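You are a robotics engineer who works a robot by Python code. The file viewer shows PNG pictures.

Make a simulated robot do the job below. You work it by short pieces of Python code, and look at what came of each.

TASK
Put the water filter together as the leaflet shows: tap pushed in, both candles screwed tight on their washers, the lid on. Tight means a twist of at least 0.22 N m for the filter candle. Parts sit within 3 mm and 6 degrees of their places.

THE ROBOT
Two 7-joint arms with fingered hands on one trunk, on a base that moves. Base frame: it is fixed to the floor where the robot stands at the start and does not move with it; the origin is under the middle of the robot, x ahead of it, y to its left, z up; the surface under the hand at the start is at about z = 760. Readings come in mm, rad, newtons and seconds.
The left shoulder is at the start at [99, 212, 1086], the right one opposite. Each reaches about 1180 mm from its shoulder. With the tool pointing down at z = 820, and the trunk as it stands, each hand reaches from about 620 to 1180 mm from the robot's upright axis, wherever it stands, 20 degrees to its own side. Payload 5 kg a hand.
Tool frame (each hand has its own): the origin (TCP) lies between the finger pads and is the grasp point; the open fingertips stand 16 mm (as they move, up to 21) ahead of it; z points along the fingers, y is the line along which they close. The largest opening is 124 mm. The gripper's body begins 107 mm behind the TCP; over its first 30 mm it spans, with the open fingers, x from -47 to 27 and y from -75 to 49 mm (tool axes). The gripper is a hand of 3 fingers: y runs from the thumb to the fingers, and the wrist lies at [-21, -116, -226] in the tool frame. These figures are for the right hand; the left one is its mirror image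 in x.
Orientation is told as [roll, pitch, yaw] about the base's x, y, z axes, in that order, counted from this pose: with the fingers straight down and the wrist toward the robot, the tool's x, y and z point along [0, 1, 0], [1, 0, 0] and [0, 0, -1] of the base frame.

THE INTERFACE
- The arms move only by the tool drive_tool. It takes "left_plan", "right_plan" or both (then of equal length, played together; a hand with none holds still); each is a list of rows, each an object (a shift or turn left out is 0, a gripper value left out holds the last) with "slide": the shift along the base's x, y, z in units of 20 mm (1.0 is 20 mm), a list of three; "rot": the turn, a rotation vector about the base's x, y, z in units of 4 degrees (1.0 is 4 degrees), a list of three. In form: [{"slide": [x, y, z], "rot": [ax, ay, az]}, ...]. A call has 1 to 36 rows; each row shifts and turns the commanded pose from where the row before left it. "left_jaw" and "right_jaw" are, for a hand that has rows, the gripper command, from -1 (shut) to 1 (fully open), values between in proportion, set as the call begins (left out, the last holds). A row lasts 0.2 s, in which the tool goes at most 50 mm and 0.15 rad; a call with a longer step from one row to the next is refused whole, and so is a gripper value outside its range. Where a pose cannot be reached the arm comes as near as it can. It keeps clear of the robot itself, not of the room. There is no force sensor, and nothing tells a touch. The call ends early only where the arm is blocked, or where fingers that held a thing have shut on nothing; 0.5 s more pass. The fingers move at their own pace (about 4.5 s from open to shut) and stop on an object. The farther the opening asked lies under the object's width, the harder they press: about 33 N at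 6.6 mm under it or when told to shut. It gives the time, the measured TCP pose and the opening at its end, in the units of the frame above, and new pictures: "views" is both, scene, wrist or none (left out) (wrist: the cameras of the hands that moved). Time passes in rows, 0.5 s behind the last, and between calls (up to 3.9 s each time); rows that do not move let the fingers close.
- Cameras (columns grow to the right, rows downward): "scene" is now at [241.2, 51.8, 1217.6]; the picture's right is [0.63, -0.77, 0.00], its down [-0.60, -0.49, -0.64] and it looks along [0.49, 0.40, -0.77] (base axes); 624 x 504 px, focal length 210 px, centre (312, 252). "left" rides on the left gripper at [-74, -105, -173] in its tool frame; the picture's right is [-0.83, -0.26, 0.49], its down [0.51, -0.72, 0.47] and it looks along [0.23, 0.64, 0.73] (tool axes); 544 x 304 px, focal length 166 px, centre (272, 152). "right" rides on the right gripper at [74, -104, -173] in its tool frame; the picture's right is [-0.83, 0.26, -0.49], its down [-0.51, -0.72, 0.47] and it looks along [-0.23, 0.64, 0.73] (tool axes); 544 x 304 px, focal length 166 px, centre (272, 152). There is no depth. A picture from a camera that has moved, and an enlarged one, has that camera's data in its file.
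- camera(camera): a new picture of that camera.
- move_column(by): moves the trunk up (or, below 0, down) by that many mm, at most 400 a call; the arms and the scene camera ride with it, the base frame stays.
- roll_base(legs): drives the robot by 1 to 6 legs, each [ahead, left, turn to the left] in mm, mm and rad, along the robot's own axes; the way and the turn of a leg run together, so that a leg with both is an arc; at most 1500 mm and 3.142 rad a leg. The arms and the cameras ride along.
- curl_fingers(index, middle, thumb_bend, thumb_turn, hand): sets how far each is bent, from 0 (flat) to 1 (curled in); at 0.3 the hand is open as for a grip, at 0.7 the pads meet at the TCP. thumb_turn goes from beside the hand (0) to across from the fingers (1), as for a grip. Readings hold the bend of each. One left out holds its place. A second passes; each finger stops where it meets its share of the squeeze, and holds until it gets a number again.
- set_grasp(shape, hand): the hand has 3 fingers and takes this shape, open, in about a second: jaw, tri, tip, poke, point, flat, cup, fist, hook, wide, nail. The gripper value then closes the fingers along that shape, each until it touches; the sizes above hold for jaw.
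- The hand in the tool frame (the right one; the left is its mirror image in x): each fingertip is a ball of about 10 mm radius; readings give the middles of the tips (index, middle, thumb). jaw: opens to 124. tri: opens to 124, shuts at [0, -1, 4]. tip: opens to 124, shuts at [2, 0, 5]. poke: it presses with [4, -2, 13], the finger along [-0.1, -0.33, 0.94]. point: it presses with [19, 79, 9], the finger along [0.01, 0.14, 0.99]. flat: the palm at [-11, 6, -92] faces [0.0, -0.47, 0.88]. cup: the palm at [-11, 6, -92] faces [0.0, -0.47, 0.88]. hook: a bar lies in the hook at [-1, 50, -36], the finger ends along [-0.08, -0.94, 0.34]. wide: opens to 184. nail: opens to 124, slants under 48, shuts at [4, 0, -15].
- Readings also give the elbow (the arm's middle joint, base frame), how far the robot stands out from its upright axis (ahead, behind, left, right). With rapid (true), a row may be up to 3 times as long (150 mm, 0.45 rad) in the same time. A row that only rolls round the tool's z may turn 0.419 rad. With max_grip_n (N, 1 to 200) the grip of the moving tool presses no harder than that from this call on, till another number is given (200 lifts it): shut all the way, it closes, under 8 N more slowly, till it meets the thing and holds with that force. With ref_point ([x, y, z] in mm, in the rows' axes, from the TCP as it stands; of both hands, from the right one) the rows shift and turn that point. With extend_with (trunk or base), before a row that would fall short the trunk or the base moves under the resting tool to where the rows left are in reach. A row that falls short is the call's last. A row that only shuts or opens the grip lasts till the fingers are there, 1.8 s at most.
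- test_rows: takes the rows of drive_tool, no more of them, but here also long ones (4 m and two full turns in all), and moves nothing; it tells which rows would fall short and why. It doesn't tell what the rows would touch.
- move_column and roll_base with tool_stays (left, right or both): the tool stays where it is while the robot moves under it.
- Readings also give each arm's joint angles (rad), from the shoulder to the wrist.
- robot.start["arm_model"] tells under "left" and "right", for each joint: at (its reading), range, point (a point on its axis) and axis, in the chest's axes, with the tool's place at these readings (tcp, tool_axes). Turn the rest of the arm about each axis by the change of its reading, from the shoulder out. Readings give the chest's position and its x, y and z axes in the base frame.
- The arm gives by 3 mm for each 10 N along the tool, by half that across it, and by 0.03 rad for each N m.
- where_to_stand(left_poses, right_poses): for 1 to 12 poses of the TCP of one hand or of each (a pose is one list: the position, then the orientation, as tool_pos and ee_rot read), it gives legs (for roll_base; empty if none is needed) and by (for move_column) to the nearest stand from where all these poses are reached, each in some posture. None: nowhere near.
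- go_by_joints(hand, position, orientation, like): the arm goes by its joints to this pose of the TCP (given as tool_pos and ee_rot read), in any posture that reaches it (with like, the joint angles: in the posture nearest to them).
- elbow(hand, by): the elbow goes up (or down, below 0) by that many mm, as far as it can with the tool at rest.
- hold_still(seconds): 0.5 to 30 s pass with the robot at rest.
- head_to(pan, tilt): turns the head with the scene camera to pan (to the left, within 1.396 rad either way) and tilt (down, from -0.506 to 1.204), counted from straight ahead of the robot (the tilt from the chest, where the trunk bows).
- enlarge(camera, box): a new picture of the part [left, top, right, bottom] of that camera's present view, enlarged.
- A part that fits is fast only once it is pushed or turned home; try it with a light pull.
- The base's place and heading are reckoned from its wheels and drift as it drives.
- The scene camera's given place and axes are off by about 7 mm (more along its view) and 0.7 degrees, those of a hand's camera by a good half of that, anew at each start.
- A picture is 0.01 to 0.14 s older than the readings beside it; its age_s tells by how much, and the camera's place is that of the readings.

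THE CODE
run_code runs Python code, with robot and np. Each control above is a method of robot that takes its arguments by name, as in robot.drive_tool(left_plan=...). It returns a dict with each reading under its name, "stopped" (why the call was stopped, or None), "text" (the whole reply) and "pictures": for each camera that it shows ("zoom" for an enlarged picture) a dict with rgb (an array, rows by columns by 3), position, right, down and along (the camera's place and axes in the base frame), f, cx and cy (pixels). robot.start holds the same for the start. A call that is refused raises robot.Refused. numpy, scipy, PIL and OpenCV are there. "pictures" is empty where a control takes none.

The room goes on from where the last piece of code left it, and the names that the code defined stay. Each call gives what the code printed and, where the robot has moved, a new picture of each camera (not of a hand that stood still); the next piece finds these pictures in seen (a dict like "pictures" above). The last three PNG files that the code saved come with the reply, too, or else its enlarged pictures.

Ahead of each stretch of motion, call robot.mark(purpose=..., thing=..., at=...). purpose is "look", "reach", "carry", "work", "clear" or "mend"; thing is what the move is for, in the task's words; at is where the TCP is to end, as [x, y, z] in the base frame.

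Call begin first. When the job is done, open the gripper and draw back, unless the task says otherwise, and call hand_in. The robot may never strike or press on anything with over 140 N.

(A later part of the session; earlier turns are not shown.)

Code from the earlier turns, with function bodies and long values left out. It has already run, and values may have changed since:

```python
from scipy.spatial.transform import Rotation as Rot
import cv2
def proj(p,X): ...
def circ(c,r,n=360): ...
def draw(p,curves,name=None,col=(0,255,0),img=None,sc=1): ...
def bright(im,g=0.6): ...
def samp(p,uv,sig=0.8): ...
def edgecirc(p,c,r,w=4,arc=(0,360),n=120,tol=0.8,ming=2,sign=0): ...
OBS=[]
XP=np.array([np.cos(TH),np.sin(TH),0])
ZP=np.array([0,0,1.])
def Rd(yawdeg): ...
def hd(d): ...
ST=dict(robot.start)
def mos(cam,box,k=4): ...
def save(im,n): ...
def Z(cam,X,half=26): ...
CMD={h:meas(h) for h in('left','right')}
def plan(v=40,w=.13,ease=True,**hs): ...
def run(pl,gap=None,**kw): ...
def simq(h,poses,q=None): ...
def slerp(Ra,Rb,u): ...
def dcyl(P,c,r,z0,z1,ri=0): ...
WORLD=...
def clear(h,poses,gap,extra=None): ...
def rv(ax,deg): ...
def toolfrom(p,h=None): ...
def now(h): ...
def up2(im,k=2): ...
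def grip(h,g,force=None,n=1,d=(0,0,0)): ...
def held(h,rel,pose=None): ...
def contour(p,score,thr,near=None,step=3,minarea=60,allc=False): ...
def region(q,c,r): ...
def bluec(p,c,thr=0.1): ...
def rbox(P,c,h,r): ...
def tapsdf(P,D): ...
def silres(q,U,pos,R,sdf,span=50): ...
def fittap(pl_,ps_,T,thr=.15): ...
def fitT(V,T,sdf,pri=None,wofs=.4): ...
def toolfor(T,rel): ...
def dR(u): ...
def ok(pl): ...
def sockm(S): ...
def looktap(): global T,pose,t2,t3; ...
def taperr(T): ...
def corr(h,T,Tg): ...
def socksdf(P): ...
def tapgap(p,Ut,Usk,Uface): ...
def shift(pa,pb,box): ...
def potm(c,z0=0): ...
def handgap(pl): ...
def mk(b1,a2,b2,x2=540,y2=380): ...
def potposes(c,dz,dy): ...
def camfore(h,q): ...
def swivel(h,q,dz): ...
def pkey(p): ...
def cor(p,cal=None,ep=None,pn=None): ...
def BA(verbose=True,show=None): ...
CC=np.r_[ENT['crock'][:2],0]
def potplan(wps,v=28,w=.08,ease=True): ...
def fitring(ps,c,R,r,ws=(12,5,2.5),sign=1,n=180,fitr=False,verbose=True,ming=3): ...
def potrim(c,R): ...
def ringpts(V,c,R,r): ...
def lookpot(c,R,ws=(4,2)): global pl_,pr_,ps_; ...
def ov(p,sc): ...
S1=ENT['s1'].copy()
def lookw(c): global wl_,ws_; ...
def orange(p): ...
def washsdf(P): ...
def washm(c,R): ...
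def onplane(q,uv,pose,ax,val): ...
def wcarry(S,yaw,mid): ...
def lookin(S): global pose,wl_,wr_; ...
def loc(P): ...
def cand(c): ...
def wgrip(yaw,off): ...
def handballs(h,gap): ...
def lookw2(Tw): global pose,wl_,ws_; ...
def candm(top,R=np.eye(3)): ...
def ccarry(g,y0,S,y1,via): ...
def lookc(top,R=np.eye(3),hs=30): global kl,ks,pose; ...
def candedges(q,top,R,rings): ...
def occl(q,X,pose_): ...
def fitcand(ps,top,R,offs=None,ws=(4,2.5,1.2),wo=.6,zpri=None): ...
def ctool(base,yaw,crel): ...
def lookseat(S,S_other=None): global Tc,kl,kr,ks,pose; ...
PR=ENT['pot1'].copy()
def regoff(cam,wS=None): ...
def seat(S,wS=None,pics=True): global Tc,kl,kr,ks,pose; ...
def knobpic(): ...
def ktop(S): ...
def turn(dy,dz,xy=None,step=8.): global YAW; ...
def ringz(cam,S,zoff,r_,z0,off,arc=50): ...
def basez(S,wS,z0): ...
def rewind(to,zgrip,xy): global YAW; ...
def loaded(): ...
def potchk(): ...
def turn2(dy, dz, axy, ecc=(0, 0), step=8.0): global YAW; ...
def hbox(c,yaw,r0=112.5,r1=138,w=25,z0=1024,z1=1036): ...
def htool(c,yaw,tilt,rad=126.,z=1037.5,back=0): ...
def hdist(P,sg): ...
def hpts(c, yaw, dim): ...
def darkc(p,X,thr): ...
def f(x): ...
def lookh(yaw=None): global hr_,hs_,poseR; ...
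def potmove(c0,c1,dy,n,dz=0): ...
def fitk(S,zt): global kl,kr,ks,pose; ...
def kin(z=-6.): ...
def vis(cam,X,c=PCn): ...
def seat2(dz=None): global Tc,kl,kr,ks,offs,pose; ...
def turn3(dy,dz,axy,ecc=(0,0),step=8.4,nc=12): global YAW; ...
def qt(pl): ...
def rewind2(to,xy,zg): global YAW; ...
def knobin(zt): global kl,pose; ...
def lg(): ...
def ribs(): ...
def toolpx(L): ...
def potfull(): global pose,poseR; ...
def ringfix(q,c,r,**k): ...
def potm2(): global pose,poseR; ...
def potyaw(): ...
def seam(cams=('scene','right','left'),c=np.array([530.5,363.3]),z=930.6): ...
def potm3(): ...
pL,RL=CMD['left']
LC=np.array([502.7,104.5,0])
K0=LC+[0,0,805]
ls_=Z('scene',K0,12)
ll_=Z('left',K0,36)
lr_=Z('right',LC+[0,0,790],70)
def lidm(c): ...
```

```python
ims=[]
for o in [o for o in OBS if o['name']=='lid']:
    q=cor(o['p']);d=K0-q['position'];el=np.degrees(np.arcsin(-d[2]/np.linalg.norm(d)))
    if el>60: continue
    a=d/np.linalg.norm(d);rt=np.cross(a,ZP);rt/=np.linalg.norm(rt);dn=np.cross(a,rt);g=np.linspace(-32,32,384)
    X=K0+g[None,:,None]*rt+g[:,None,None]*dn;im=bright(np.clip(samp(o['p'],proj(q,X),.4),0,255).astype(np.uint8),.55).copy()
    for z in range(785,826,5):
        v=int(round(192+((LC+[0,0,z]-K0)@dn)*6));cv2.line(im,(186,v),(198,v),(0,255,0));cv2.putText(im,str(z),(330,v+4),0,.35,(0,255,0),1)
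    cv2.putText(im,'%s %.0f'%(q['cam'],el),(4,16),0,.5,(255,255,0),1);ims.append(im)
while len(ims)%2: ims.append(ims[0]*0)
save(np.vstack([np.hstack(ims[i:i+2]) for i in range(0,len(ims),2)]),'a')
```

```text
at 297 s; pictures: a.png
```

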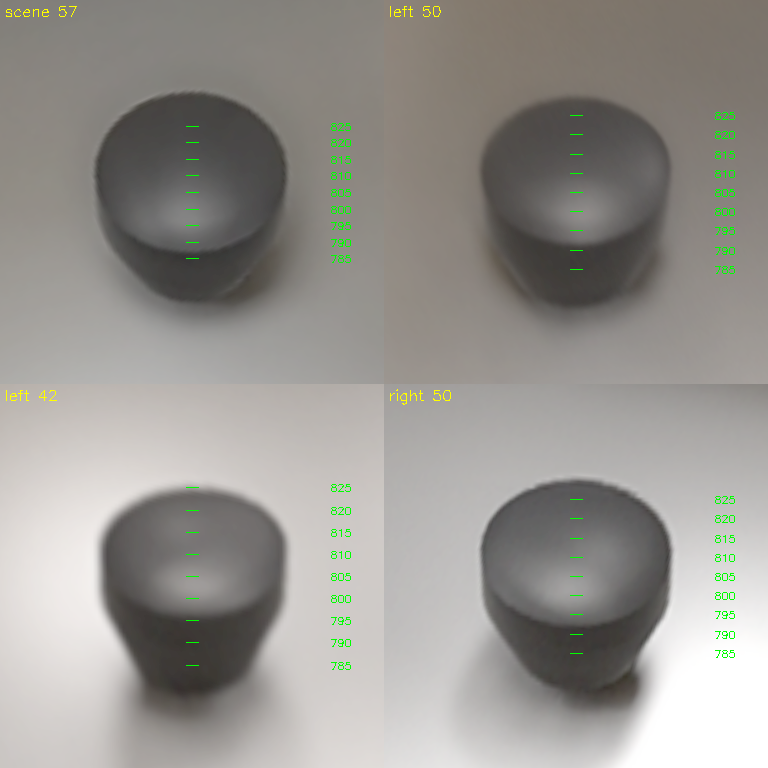

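```python
PY=104.4;pR,RR=CMD['right'];pL,RL=CMD['left']
WORLD['cA']=lambda P:np.minimum(dcyl(P,S1,24,938,1040),dcyl(P,S1,16,938,1062.5))
WORLD['lid']=lambda P:np.minimum(dcyl(P,LC,115,760,785),dcyl(P,LC,16,760,813))
print(rv(ZP,0).shape, np.array(ST['right_tool_pos'])-pR)
for yr in(25,40,55):
    wr=[(pR-RR[:,2]*28,RR),([560,160,1030],slerp(RR,Rd(yr),.3)),(LC+[6,0,900],slerp(RR,Rd(yr),.93)),(LC+[0,0,842],Rd(yr))]
    pl=plan(v=40,w=.13,right=wr)
    nx=[(LC+[0,0,803],Rd(yr)),(LC+[0,0,1000],Rd(yr)),(LC+[5,30,1140],Rd(yr)),(np.r_[CC[:2],1140],Rd(yr+15)),(np.r_[CC[:2],1100],Rd(yr+15))]
    print(yr,len(pl['right']),qt({'right':pl['right']+nx}));clear('right',pl['right'],52)
    sq=simq('right',pl['right']+nx);print([ (s[0].round(2),s[3].round()) for s in(sq[-5],sq[-1])],min(s[2] for s in sq),[camfore('right',s[0])[:2] for s in sq[::2]])
for PK,yl in(([430,540,1160],4),([400,520,1180],0),([400,560,1150],6)):
    R=Rd(yl);c=np.array(PK)+R@np.array([-74,-105,-173.]);A=np.array([[-.83,-.26,.49],[.51,-.72,.47],[.23,.64,.73]])
    X=(circ(PR[:3],115)-c)@R@A.T;uv=X[:,:2]/X[:,2:]*166+[272,152];print(PK,uv.min(0).round(),uv.max(0).round(),qt(plan(left=[(pL+[0,0,40],RL),(PK,R)])))
```

```text
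(3, 3) [-1.074 -0.376  2.651]
25 13 every row is in reach
right clearance {'lid': (21, 'row', 12, 'ball', 0), 'pot': (8, 'row', 0, 'ball', 0)}
[(array([ 1.15,  0.48, -1.63,  2.01,  0.28, -1.25,  1.25]), array([ 376., -402., 1082.])), (array([ 1.67, -0.02, -1.51,  1.75,  0.88, -1.34,  1.1 ]), array([ 502., -167., 1292.]))] 0.2813826704928406 [(-64, 89), (-75, 81), (-91, 62), (-101, 43), (-103, 39), (-98, 49), (-95, 56), (-85, 69), (-80, 75)]
40 13 every row is in reach
right clearance {'lid': (21, 'row', 12, 'ball', 0), 'pot': (8, 'row', 0, 'ball', 0)}
[(array([ 1.18,  0.53, -1.64,  1.99,  0.39, -1.05,  1.  ]), array([ 378., -421., 1100.])), (array([ 1.65,  0.02, -1.48,  1.73,  0.98, -1.21,  0.79]), array([ 502., -184., 1281.]))] 0.29648417257044457 [(-64, 89), (-68, 86), (-81, 74), (-91, 61), (-94, 57), (-90, 63), (-85, 70), (-78, 78), (-63, 90)]
55 14 every row is in reach
right clearance {'lid': (21, 'row', 13, 'ball', 0), 'pot': (8, 'row', 0, 'ball', 0)}
[(array([ 1.24,  0.55, -1.67,  1.96,  0.56, -0.87,  0.7 ]), array([ 387., -431., 1122.])), (array([ 1.65,  0.04, -1.47,  1.68,  1.15, -1.09,  0.46]), array([ 502., -194., 1282.]))] 0.3345018994351827 [(-64, 89), (-62, 91), (-66, 88), (-74, 81), (-80, 76), (-78, 77), (-71, 84), (-65, 88), (-61, 92), (-42, 102)]
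[430, 540, 1160] [306.  63.] [467. 173.] every row is in reach
[400, 520, 1180] [292.  72.] [418. 165.] every row is in reach
[400, 560, 1150] [312.  45.] [475. 150.] every row is in reach
at 297 s; pictures: scene
```

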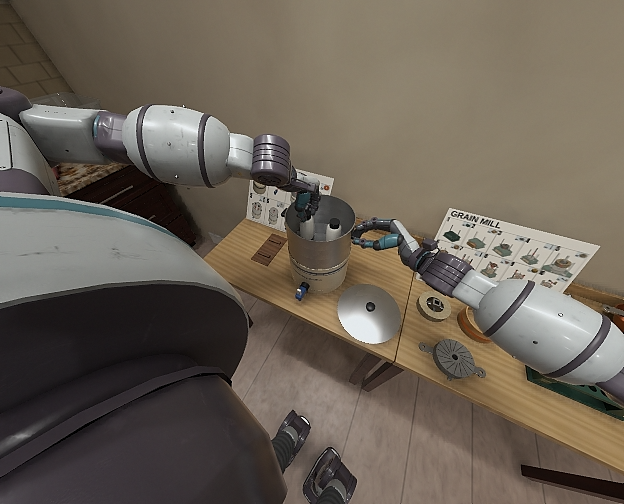

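```python
yr=35;PK=np.array([400,560,1145.])
robot.mark(purpose='clear',thing='upper pot',at=PK.tolist())
r=run({'left':[(pL-1.5*XP,RL)]*3,'right':[(pR,RR)]*3},gap={'left':44,'right':50})
if ST['left_finger_gap']>35 and ST['right_finger_gap']>43:
    pL,RL=CMD['left']
    wr=[(pR-RR[:,2]*28,RR),([560,160,1030],slerp(RR,Rd(yr),.3)),(LC+[6,0,900],slerp(RR,Rd(yr),.93)),(LC+[0,0,840],Rd(yr))]
    pl=plan(v=40,w=.13,right=wr,left=[(pL+[0,0,22],RL),(pL+[-12,16,55],RL),(PK,Rd(6))]);tq=qt(pl);print(tq);clear('left',pl['left'],44);clear('right',pl['right'],50)
    if 'every' in tq:
        robot.mark(purpose='reach',thing='lid',at=[502.7,104.5,805.5]);r=run(pl)
def lidk(c,dz=0):
    global poseR,lr_,ls_
    poseR=now('right');K=np.array([c[0],c[1],811+dz]);lr_=Z('right',K,48);ls_=Z('scene',K,16)
    U,x,sd=edgecirc(cor(lr_),K,15.8,w=5,sign=1,tol=.3);o=poseR[1].T@(np.r_[x[:2],K[2]]-poseR[0]);print('knob',len(U),x.round(1),'in tool',o.round(1))
    cv_=[circ(K,15.8),circ(K-[0,0,9],15.8)];save(np.vstack([bright(draw(cor(ls_),cv_),.6),np.pad(bright(draw(cor(lr_),cv_),.6),((0,0),(0,80),(0,0)))]),'b');return o
potm3();o=lidk(LC)
```

```text
["left joints allow a turn about the tool's z of: [0.698, -5.411]", "right joints allow a turn about the tool's z of: [2.967, -6.283]"]
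t 297.7 chest [8.3, 0.0, 1355.7]
left [ 518.3  409.2 1055.9] err [ 1.1 -1.6  4.8] roterr [ 0.01 -0.06  0.69] gap 42.7 tips [[-12.4, 31.0, 4.9], [12.9, 31.3, 3.7], [0.1, -32.1, 3.2]] 
   q [-0.147, 1.628, 0.164, 2.347, -2.309, 1.105, -1.892] elbow [74.4, 689.1, 1372.3]
right [ 562.4  232.5 1037.7] err [-0.4 -0.4  3.2] roterr [ 0.3   0.23 -0.19] gap 48.0 tips [[11.9, 36.3, 4.4], [-12.9, 36.5, 4.8], [0.3, -35.8, 3.8]] 
   q [1.361, 0.555, -1.613, 1.89, 0.403, -0.183, 2.107] elbow [412.4, -432.9, 1168.5]
every row is in reach
left clearance {'cA': (4, 'row', 0, 'ball', 0), 'pot': (20, 'row', 0, 'ball', 8)}
right clearance {'lid': (19, 'row', 12, 'ball', 0), 'pot': (7, 'row', 0, 'ball', 0)}
["left joints allow a turn about the tool's z of: [0.175, -1.222]", "right joints allow a turn about the tool's z of: [1.92, -6.283]"]
t 300.9 chest [8.1, -0.5, 1355.7]
right [502.  105.7 842.5] err [-0.7  1.2  2.5] roterr [-0.02  0.13  0.01] gap 49.6 tips [[12.4, 34.4, 5.5], [-11.7, 35.3, 5.3], [0.3, -35.8, 3.8]] 
   q [1.775, 0.326, -2.232, 2.056, 0.407, -0.934, 1.7] elbow [488.0, -338.4, 1316.6]
left [ 399.6  559.  1151.5] err [-0.4 -1.   6.5] roterr [-0.07 -0.41  0.36] gap 45.3 tips [[-13.3, 31.7, 4.8], [11.4, 32.5, 3.8], [0.1, -33.1, 3.2]] 
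   q [-0.258, 0.948, 0.99, 2.313, -1.967, 1.59, -2.861] elbow [-79.5, 618.4, 1117.0]
pot (array([530. , 363.2]), 88, 109.5, 0.14) crock (array([530.5, 363.2]), 86, 115.3, 0.21)
knob B [542.5 315.1] yaw 104.6
right settled [502.7 106.4 843.9] err [-0.   1.9  3.9] [0.05 0.08 0.02]
knob 69 [501.3 106.2  15.9] in tool [ 0.6 -1.2 32.9]
at 301 s; pictures: scene, right, left, a.png, b.png
```

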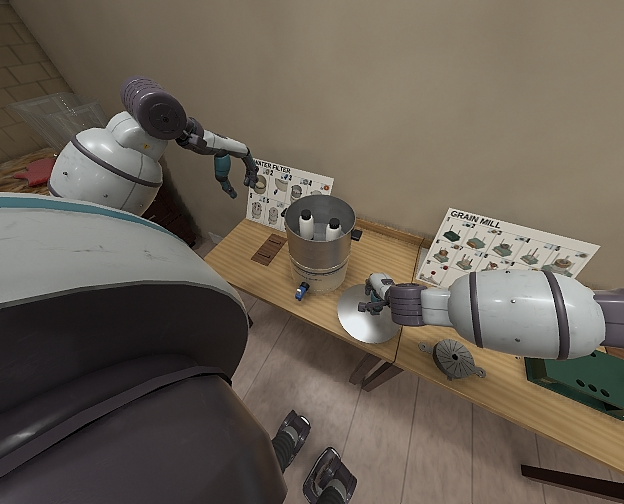

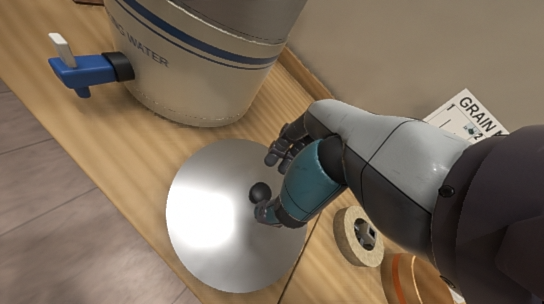

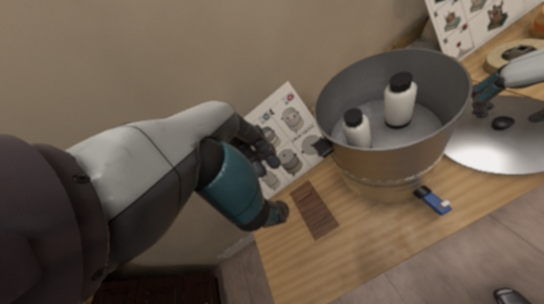

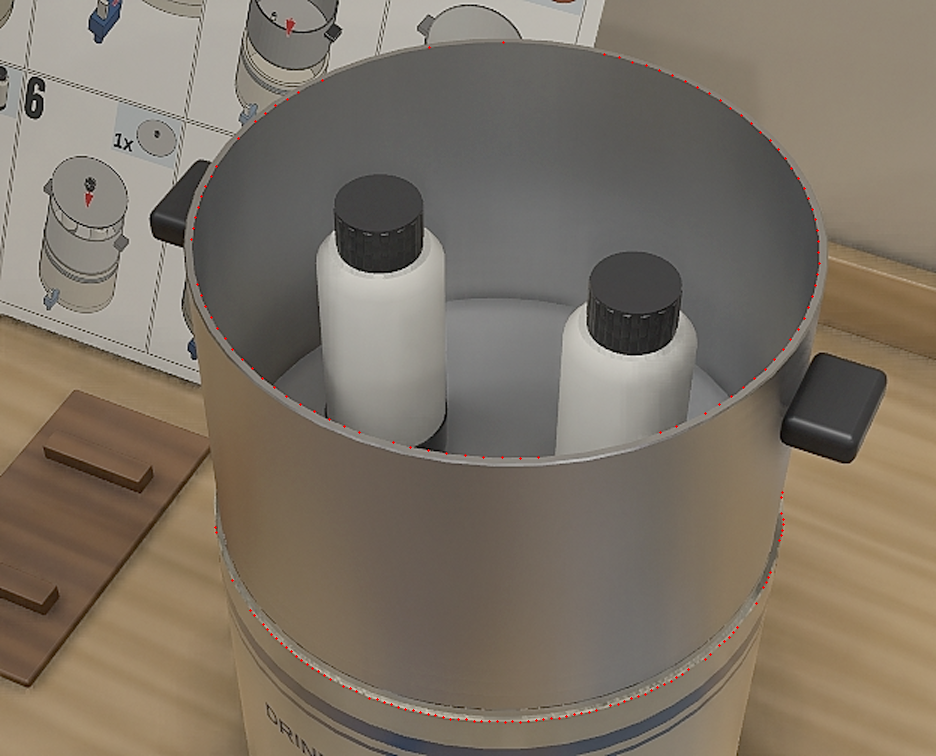

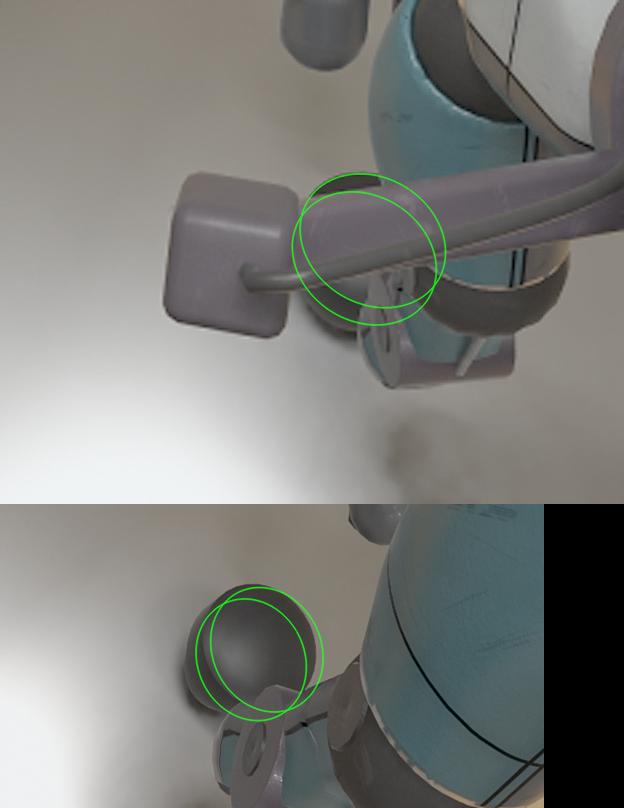

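```python
pR,RR=CMD['right'];g=pR+RR@np.array([0,-.6,0])+[0,0,-36.5]
pl=plan(v=16,right=[(g,RR)]);print(qt(pl));r=run(pl,gap={'right':41});o=lidk(LC)
ql=Z('left',K0,44);tp=poseR[0]+np.array(ST['right_fingertips'])@poseR[1].T
save(bright(draw(cor(ql),[circ(LC+[0,0,811],15.8)]+[t_[None] for t_ in tp],sc=2),.7),'a')
q=cor(Z('right',LC+[0,0,772],170));U,x,sd=edgecirc(q,LC+[0,0,772.2],114.7,w=5,tol=.5);print(len(U),x,'height of TCP over lid edge',(q['position'][2]-772.2)*114.7/x[2]-(q['position'][2]-poseR[0][2]))
```

```text
every row is in reach
["right joints allow a turn about the tool's z of: [1.92, -6.283]"]
t 302.1 chest [8.3, -0.4, 1355.6]
right [502.3 105.1 806.8] err [0.1 0.9 3.3] roterr [-0.02  0.13  0.01] gap 39.6 tips [[11.4, 30.5, 5.6], [-11.2, 30.4, 5.2], [0.6, -32.0, 3.5]] 
   q [1.693, 0.332, -2.222, 2.005, 0.353, -0.932, 1.681] elbow [485.4, -341.5, 1279.4]
right settled [503.  106.3 809.1] err [0.8 2.2 5.6] [0.01 0.02 0.07]
knob 35 [502.3 105.7  16.9] in tool [-0.1 -0.9 -1.9]
56 [502.892 106.769 114.234] height of TCP over lid edge 37.765392517821795
at 302 s; pictures: scene, right, b.png, a.png
```

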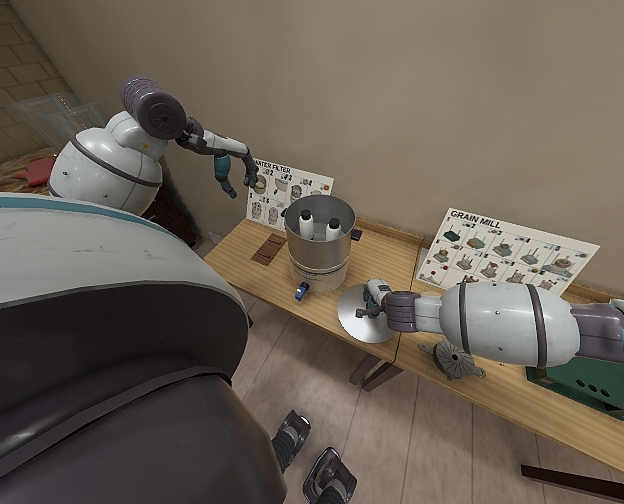

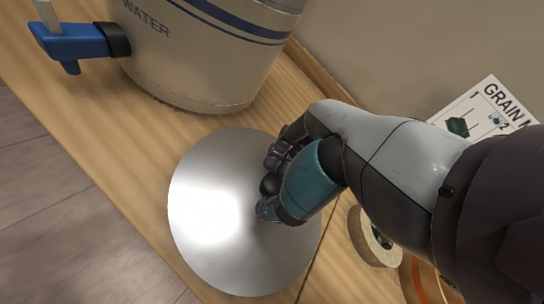

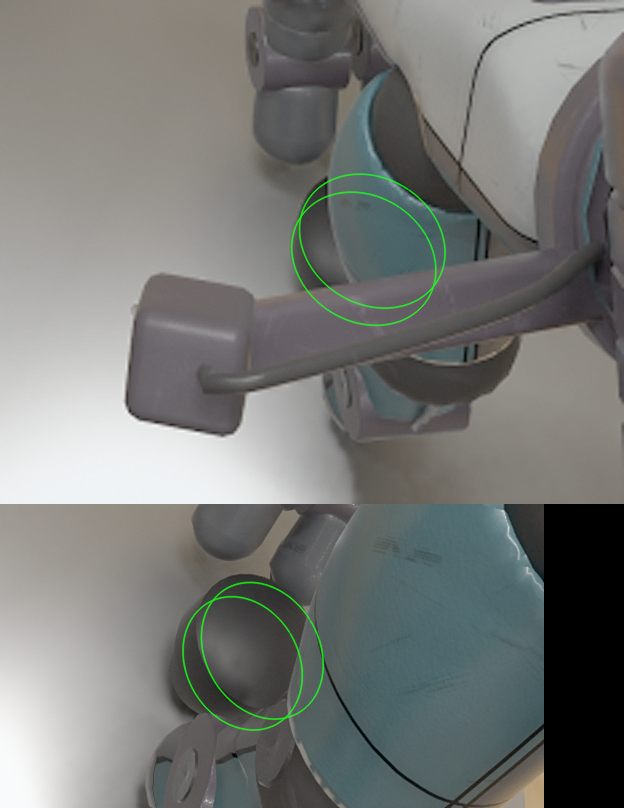

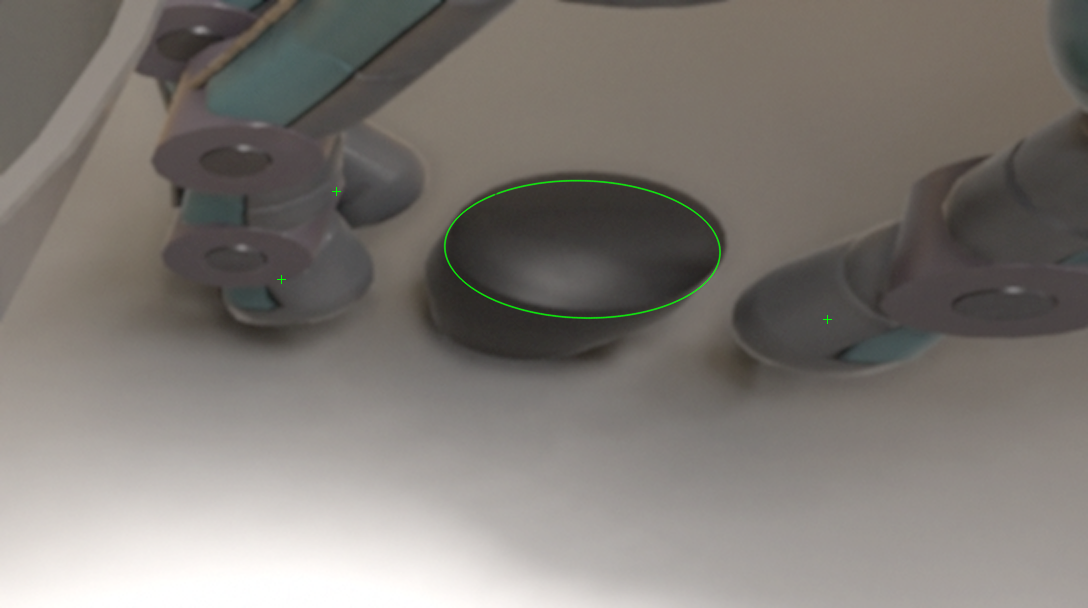

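```python
r=grip('right',19.5,28,n=4,d=(0,0,-2.8))
if 18<ST['right_finger_gap']<31:
    robot.mark(purpose='carry',thing='lid',at=[530.0,363.2,1104])
    pR,RR=CMD['right'];r=run(plan(v=16,right=[(pR+[0,-4,42],RR)]))
    o=lidk(LC+[0,-4,0],42);c=LC+[0,-4,814]
    ps=[Z('right',c,170),Z('scene',c,46),Z('left',c,130)];TLd=fitring(ps,c,np.eye(3),114.7,ws=(6,3,2),sign=0);print(poseR[1].T@(TLd[0]-poseR[0]))
    save(np.vstack([np.pad(draw(cor(p),[circ(np.zeros(3),114.7)@TLd[1].T+TLd[0]]),((0,0),(0,624-p['rgb'].shape[1]),(0,0))) for p in ps]),'a')
```

```text
["right joints allow a turn about the tool's z of: [1.92, -6.283]"]
t 303.8 chest [8.4, -0.1, 1355.5]
right [502.1 105.1 803.3] err [-0.1  0.9  2.6] roterr [ 0.01  0.08 -0.05] gap 23.9 tips [[12.2, 19.6, 5.1], [-12.3, 21.3, 3.9], [0.4, -22.1, 2.3]] 
   q [1.688, 0.333, -2.224, 2.0, 0.347, -0.93, 1.681] elbow [481.0, -340.7, 1274.8]
["right joints allow a turn about the tool's z of: [1.92, -6.283]"]
t 305.5 chest [8.0, 0.1, 1356.1]
right [501.7 101.  846.9] err [-0.5  0.8  4.2] roterr [0.15 0.38 0.01] gap 22.2 tips [[12.2, 19.6, 5.1], [-12.2, 20.9, 4.5], [0.3, -22.2, 3.1]] 
   q [1.758, 0.356, -2.206, 2.066, 0.412, -0.942, 1.663] elbow [487.5, -353.1, 1312.1]
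right settled [503.5 100.4 848.7] err [1.3 0.3 6. ] [0.05 0.14 0.01]
knob 39 [505.1 102.6  15.4] in tool [ 0.9  2.5 -4.3]
ring [504.8 101.8 815.3] tilt [0.53 0.08 0.  ] [99, 126, 34] med 0.15 offs [ 0.3 -0.8  0.9  0.1  0.2 -0.3 -0.4  0.4 -0.4]
[ 0.385  1.889 33.459]
at 305 s; pictures: scene, right, b.png, a.png
```

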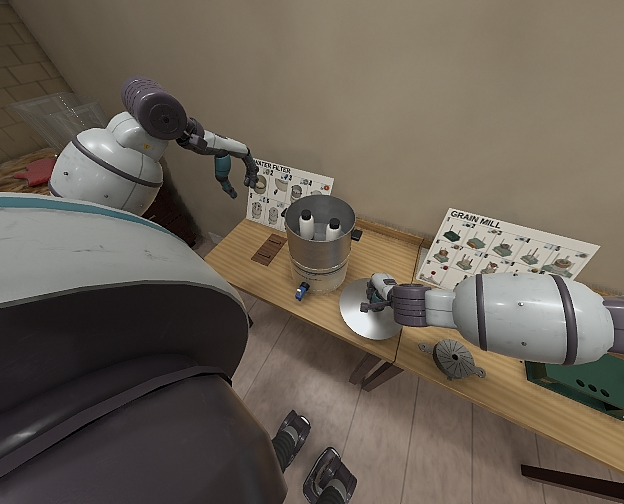

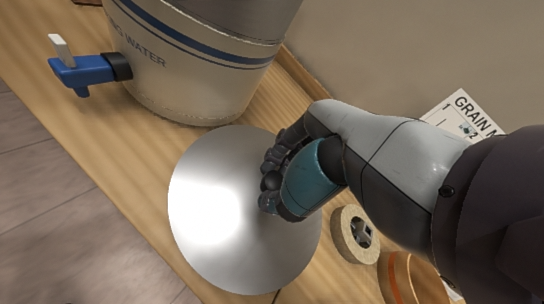

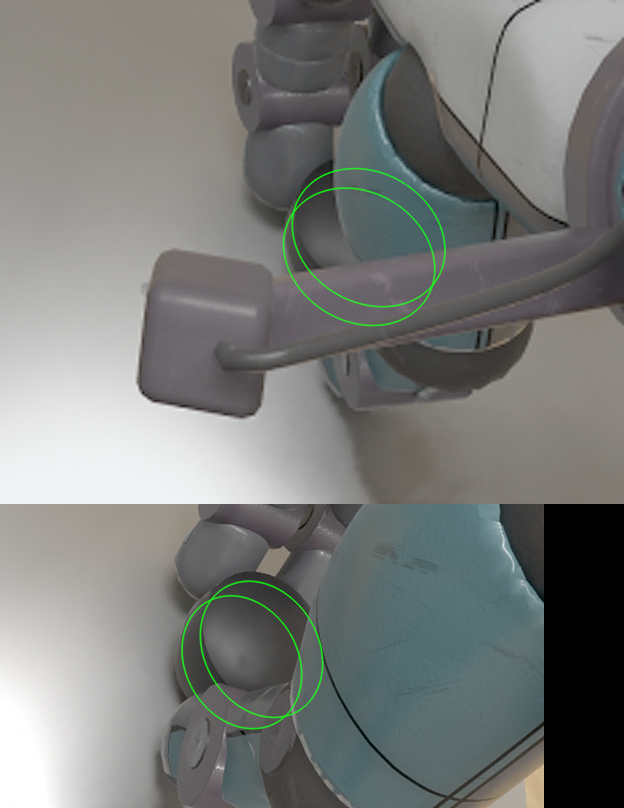

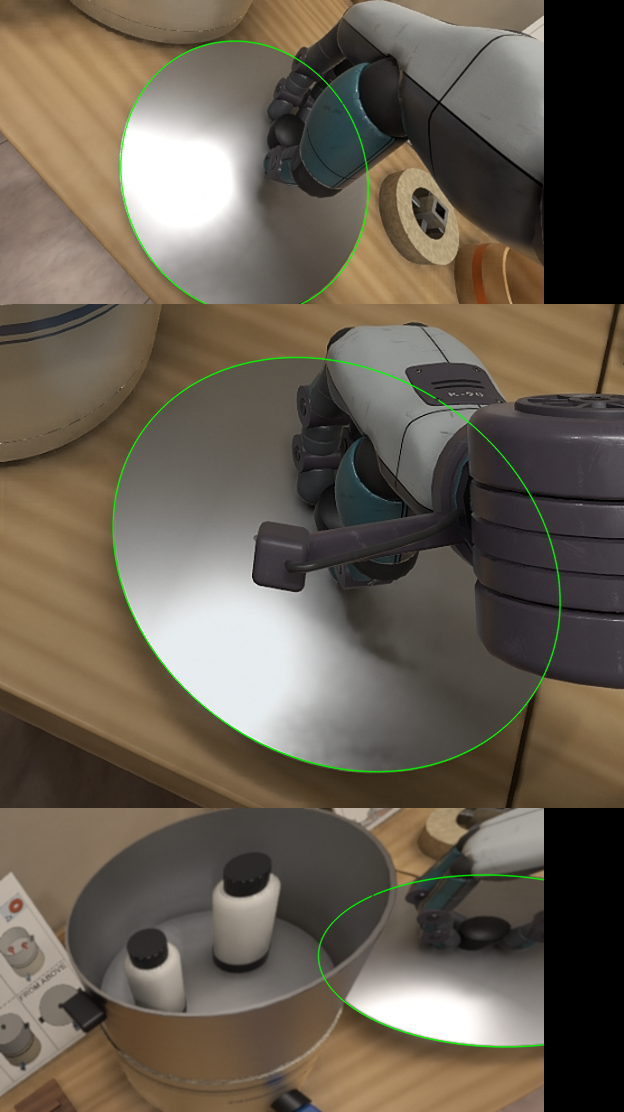

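```python
pR,RR=CMD['right'];WORLD.pop('lid',None)
lidx=[([110*np.cos(a),110*np.sin(a)+1.5,38],7) for a in np.linspace(0,2*np.pi,49)[:-1]]
Rl=rv(np.array([1.,0,0]),-.4)@Rd(45);gl=np.array([527.8,361.6,1114.5])
pl=plan(v=36,w=.1,right=[([492,84,960],Rd(35)),([492,88,1080],Rd(36)),([502,165,1142],Rd(39)),([522,320,1140],Rl),(gl,Rl)]);tq=qt(pl);print(tq,len(pl['right']));clear('right',[(p+[1,1,5.5],R) for p,R in pl['right']],22,lidx)
print(handgap({'right':pl['right'],'left':[CMD['left']]*len(pl['right'])}));print(np.array([p for p,R in pl['right']]).round())
```

```text
every row is in reach 17
right clearance {'crock': (34, 'row', 0, 'ball', 28), 'cA': (37, 'row', 14, 'ball', 28), 'pot': (5, 'row', 16, 'ball', 29), 'table': (59, 'row', 0, 'ball', 23), 'cB': (40, 'row', 11, 'ball', 31)}
130.1430062618338
[[ 500.   96.  860.]
 [ 496.   90.  894.]
 [ 493.   85.  929.]
 [ 492.   84.  964.]
 [ 492.   84. 1000.]
 [ 492.   85. 1035.]
 [ 492.   87. 1070.]
 [ 493.   99. 1103.]
 [ 497.  125. 1126.]
 [ 501.  156. 1141.]
 [ 505.  191. 1142.]
 [ 510.  226. 1142.]
 [ 514.  261. 1141.]
 [ 519.  296. 1141.]
 [ 523.  331. 1137.]
 [ 526.  352. 1122.]
 [ 528.  362. 1114.]]
at 305 s; pictures: scene
```

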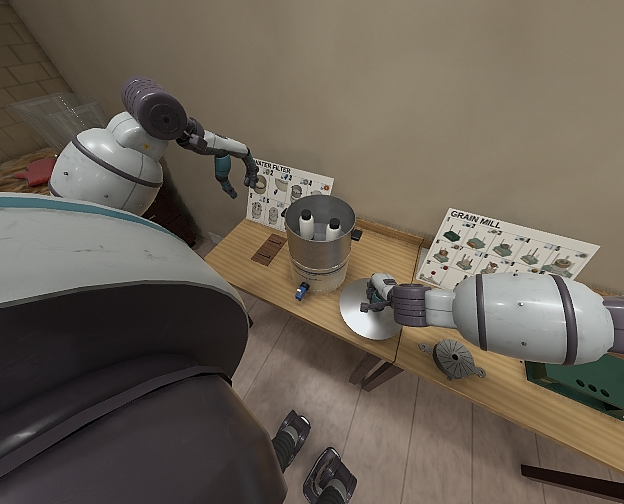

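```python
gl=np.array([527.8,361.6,1121.])
pl=plan(v=36,w=.1,right=[([492,84,960],Rd(35)),([492,88,1080],Rd(36)),([502,165,1142],Rd(39)),([522,320,1140],Rl),(gl,Rl)]);tq=qt(pl);print(tq)
if 'every' in tq: r=run(pl)
PC=np.array([530.0,363.2,1068.5])
def lidfit():
    global poseR,TLd,lps
    poseR=now('right');now('left');c=poseR[0]+poseR[1]@np.array([.4,1.5,33.5]);m=(c+PC)/2
    lps=[mos('right',[150,100,340,304],3),Z('scene',m,46),Z('left',m,120)];TLd=fitring(lps,c,np.eye(3),114.7,ws=(5,2.5,1.5),sign=0);print('in tool',poseR[1].T@(TLd[0]-poseR[0]),'lid-pot',(TLd[0]-PC).round(1))
    save(np.vstack([np.pad(draw(cor(p),[circ(np.zeros(3),114.7)@TLd[1].T+TLd[0]]+[x[None] for x in circ(PC,112.4)[::6]]),((0,0),(0,624-p['rgb'].shape[1]),(0,0))) for p in lps]),'a')
lidfit()
```

```text
every row is in reach
["right joints allow a turn about the tool's z of: [1.745, -2.618]"]
t 310.2 chest [8.0, 0.1, 1356.0]
right [ 529.4  359.9 1122.9] err [ 1.6 -1.7  1.9] roterr [ 0.08 -0.08 -0.02] gap 22.3 tips [[11.8, 18.6, 5.4], [-12.2, 20.9, 4.5], [0.3, -22.2, 3.1]] 
   q [2.103, -0.045, -1.852, 1.751, 1.183, -0.929, 1.237] elbow [487.3, -158.1, 1481.7]
right settled [ 531.5  362.  1124. ] err [3.7 0.4 3. ] [ 0.02 -0.2   0.01]
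left settled [ 399.7  558.6 1152.8] err [-0.3 -1.4  7.8] [-0.12 -0.25  0.44]
ring [ 531.4  362.1 1089.7] tilt [ 0.92 -0.44 -0.  ] [78, 145, 105] med 0.18 offs [-0.6 -1.1  0.  -0.2  0.3  0.6  1.1  0.5 -0.7]
in tool [ 0.402  0.159 34.262] lid-pot [ 1.4 -1.1 21.2]
at 310 s; pictures: scene, right, a.png
```

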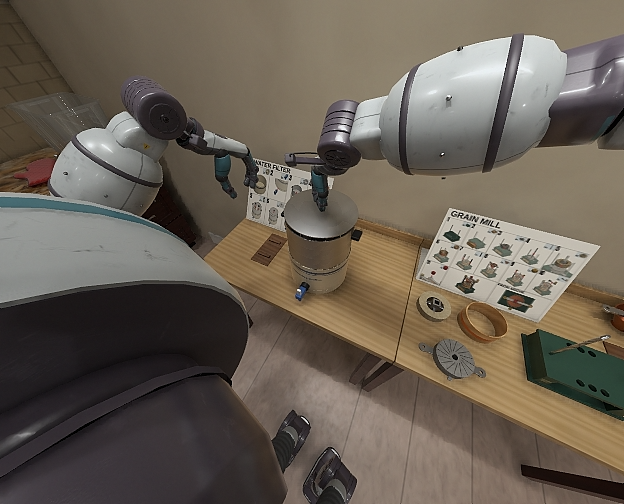

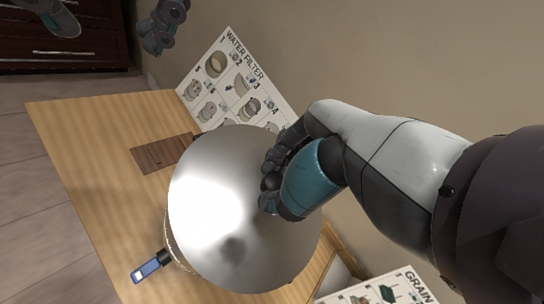

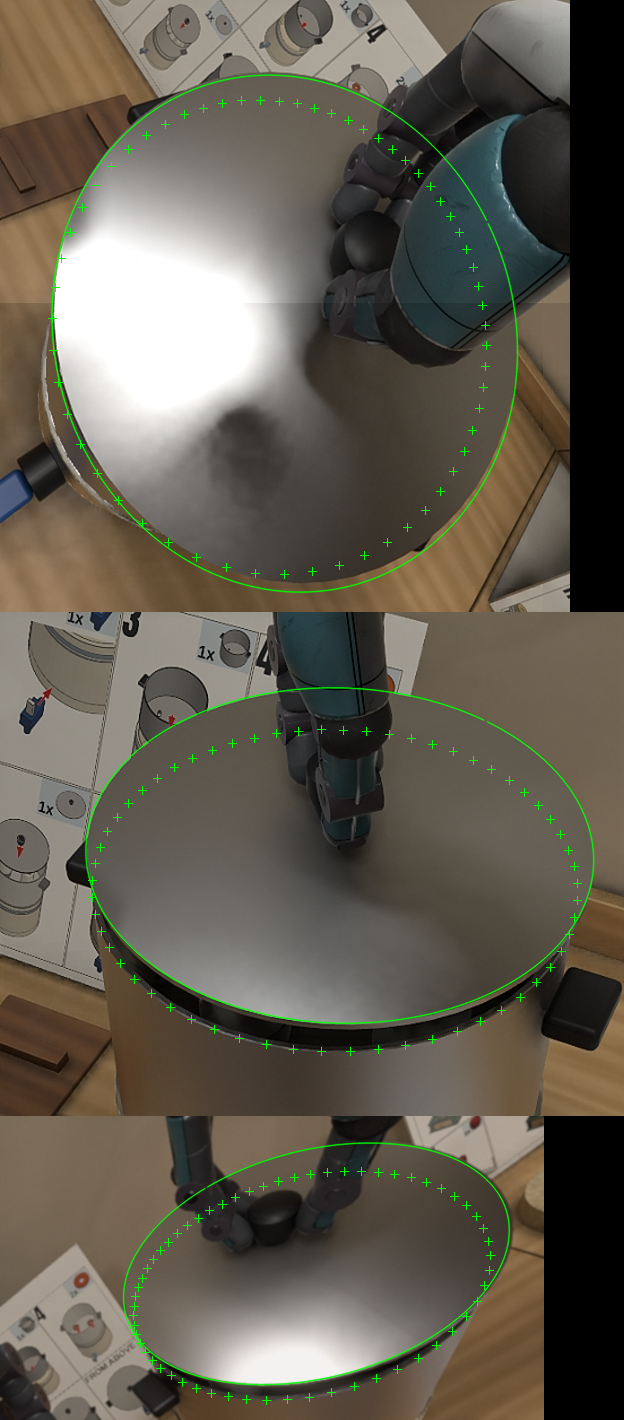

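```python
pR,RR=CMD['right'];Q=Rot.from_rotvec(np.radians([-.75,.35,0])).as_matrix();R2=Q@RR
d=np.array([-1.3,.9,0])-(R2-RR)@np.array([0,0,34.]);d[2]=0;print(d)
r=run({'right':[(pR+d+[0,0,-z],R2) for z in(3,8,12,15.5)]});lidfit()
```

```text
[-1.092  1.345  0.   ]
["right joints allow a turn about the tool's z of: [1.745, -2.443]"]
t 312.3 chest [8.2, 0.1, 1355.8]
right [ 525.4  364.2 1108.8] err [-1.3  1.3  3.3] roterr [ 0.38  0.18 -0.08] gap 21.9 tips [[11.8, 18.6, 5.4], [-13.8, 20.9, 5.3], [0.3, -22.2, 3.1]] 
   q [1.984, -0.033, -1.77, 1.742, 1.122, -1.033, 1.187] elbow [497.3, -162.2, 1431.4]
right settled [ 527.2  364.8 1109.2] err [0.5 1.9 3.7] [ 0.32  0.01 -0.06]
left settled [ 399.7  558.6 1152.8] err [-0.3 -1.4  7.8] [-0.12 -0.26  0.44]
ring [ 527.7  364.  1075.6] tilt [ 0.09  0.14 -0.  ] [70, 159, 112] med 0.14 offs [-0.1 -1.5  0.3 -0.4  0.2  0.2  0.5  0.9 -0.6]
in tool [-0.744  0.205 33.609] lid-pot [-2.3  0.8  7.1]
at 312 s; pictures: scene, right, a.png
```

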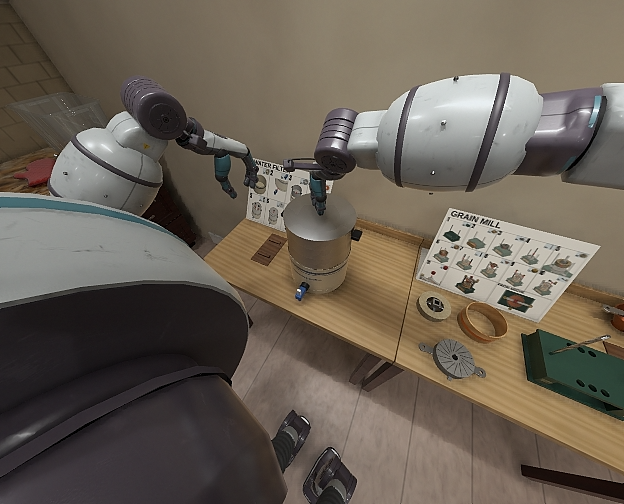

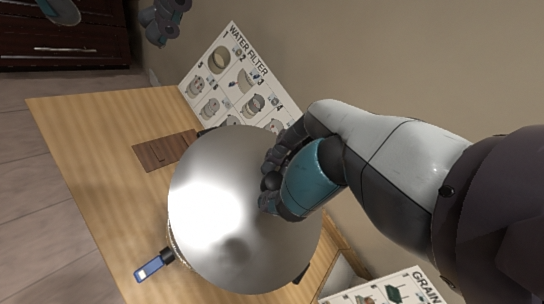

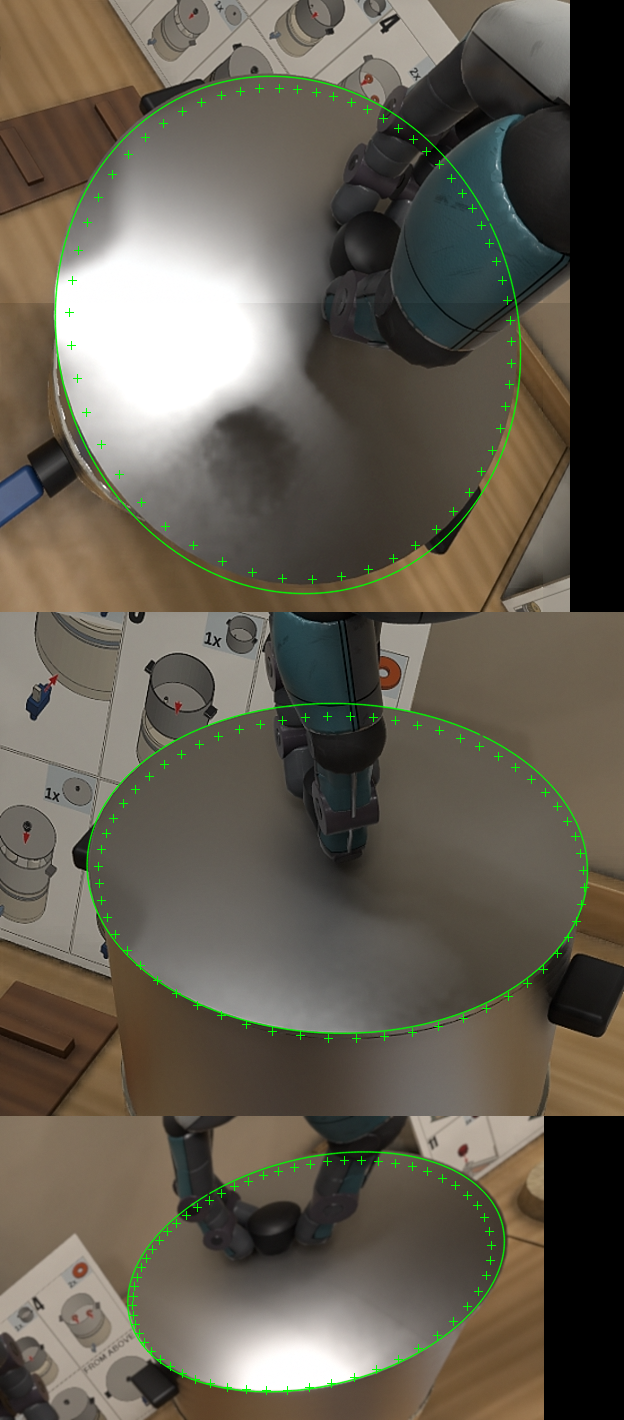

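```python
pR,RR=CMD['right'];d=np.array([2.4,-.9,0])
r=run({'right':[(pR+d*u+[0,0,-z],RR) for u,z in((.8,.5),(1,2.5),(1,4.6))]});lidfit()
```

```text
["right joints allow a turn about the tool's z of: [1.745, -2.443]"]
t 313.4 chest [8.6, 0.1, 1355.6]
right [ 531.6  363.  1105.1] err [2.5 1.  4.2] roterr [ 0.26  0.22 -0.2 ] gap 21.9 tips [[12.7, 18.1, 4.8], [-12.5, 20.9, 4.8], [0.3, -22.2, 3.1]] 
   q [1.955, -0.026, -1.751, 1.735, 1.105, -1.052, 1.168] elbow [502.2, -167.0, 1416.5]
right settled [ 530.9  364.  1106.5] err [1.8 2.  5.6] [ 0.3   0.12 -0.12]
left settled [ 400.   558.5 1153. ] err [ 0.  -1.5  8. ] [-0.12 -0.27  0.43]
ring [ 531.8  363.3 1072.5] tilt [ 0.07 -0.13 -0.  ] [66, 151, 103] med 0.15 offs [ 0.1 -1.5 -0.  -0.6  0.1  0.3  0.4  0.9 -0.3]
in tool [-0.987  0.622 34.065] lid-pot [1.8 0.1 4. ]
at 313 s; pictures: scene, right, a.png
```

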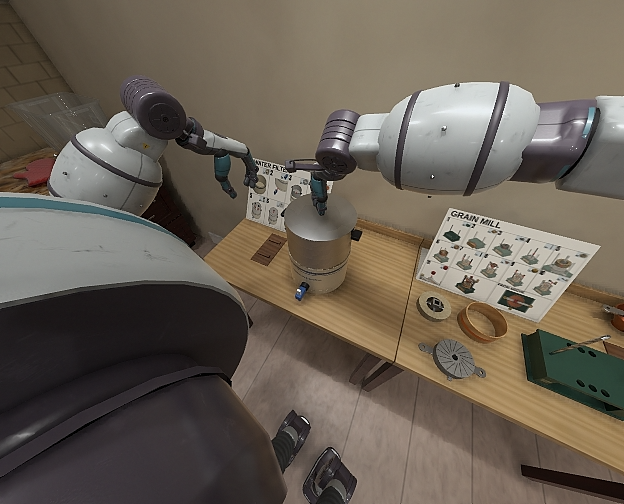

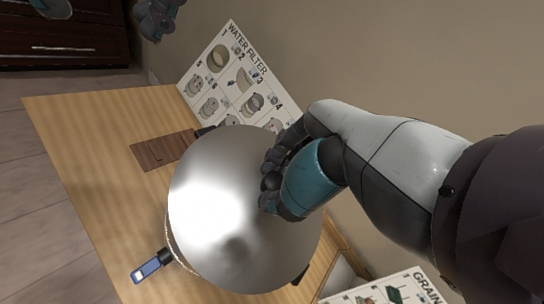

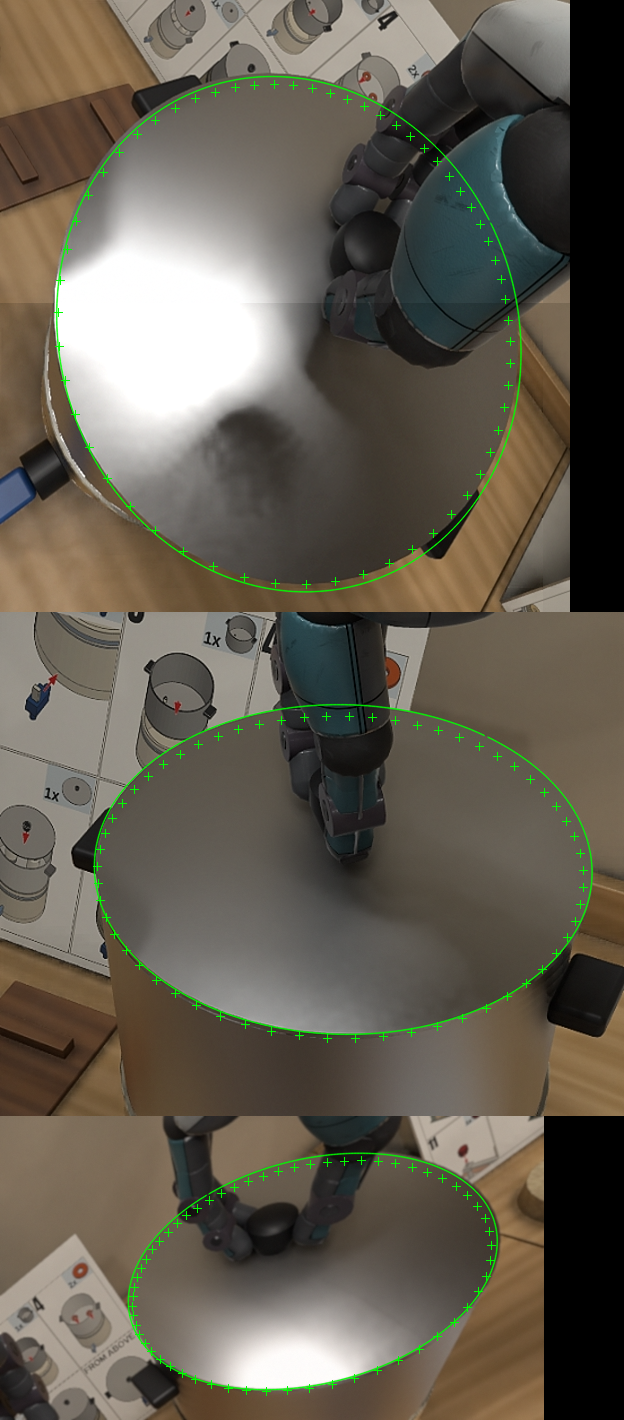

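```python
pR,RR=CMD['right'];d=np.array([-.5,0,0]);robot.mark(purpose='work',thing='lid',at=(pR+d-[0,0,5]).round(1).tolist())
r=run({'right':[(pR+d+[0,0,-z],RR) for z in(1.5,3.3,5)]});lidfit()
```

```text
["right joints allow a turn about the tool's z of: [1.745, -2.443]"]
t 314.4 chest [8.0, -0.2, 1355.7]
right [ 530.3  363.4 1103.2] err [1.7 1.4 7.3] roterr [ 0.34  0.14 -0.2 ] gap 23.4 tips [[12.3, 19.8, 5.2], [-12.5, 20.9, 4.8], [0.0, -22.4, 3.4]] 
   q [1.951, -0.026, -1.752, 1.738, 1.1, -1.054, 1.171] elbow [503.3, -164.2, 1418.8]
right settled [ 530.6  363.7 1104.6] err [1.9 1.7 8.7] [ 0.4   0.03 -0.05]
left settled [ 399.6  558.3 1152.7] err [-0.4 -1.7  7.7] [-0.1  -0.24  0.43]
ring [ 531.2  363.  1071.6] tilt [-0.12  0.02  0.  ] [64, 156, 95] med 0.15 offs [-0.4 -1.5  0.2 -0.2  0.1  0.3  0.7  1.  -0.6]
in tool [-0.817  0.378 33.015] lid-pot [ 1.2 -0.2  3.1]
at 314 s; pictures: scene, a.png
```

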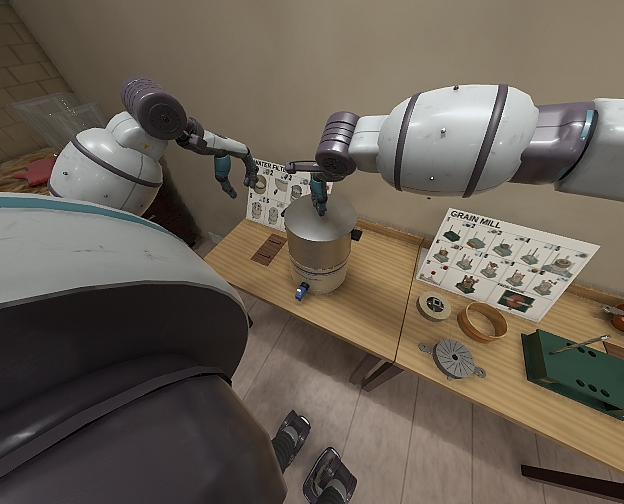

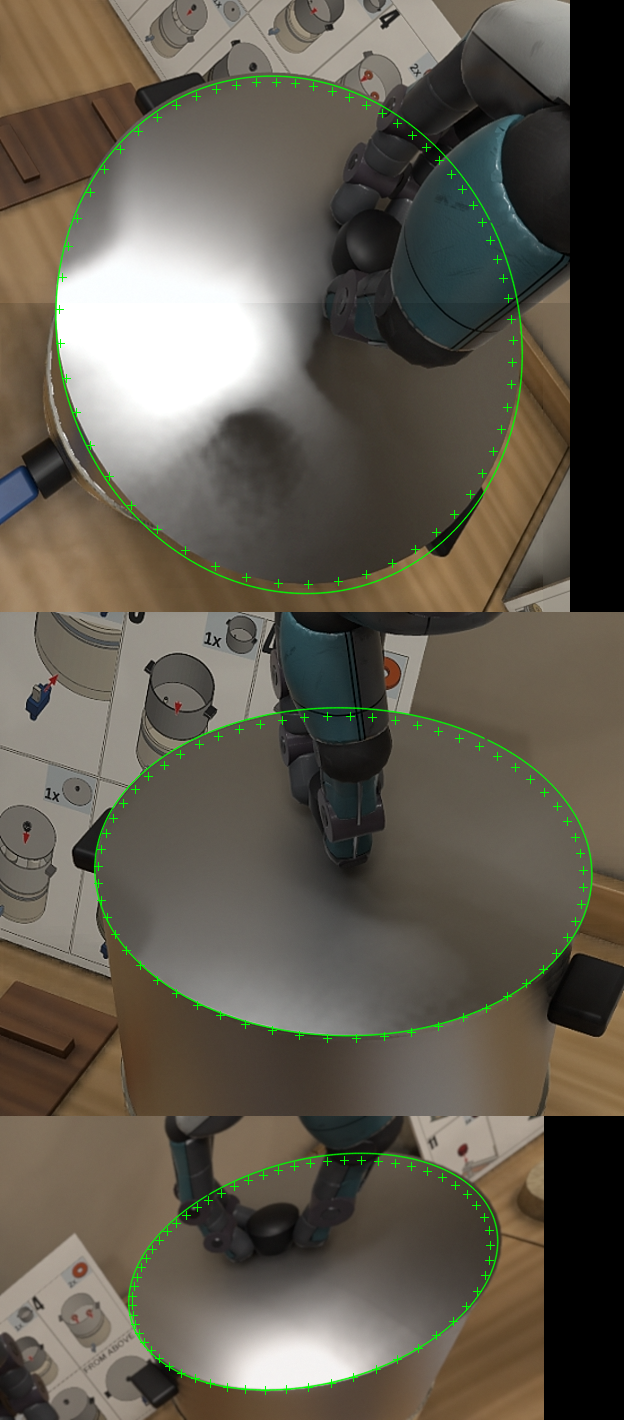

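```python
ims=[]
for a in(150,190,225,270,300):
    X=PC+113*hd(a);p=Z('scene',X,9);ims.append(cv2.resize(bright(p['rgb'],.6),(416,336),interpolation=cv2.INTER_AREA))
p=Z('left',PC+113*hd(205),24);ims.append(cv2.resize(bright(p['rgb'][:,84:460],.6),(416,336)))
save(np.vstack([np.hstack(ims[:3]),np.hstack(ims[3:])]),'a')
```

```text
at 314 s; pictures: a.png
```

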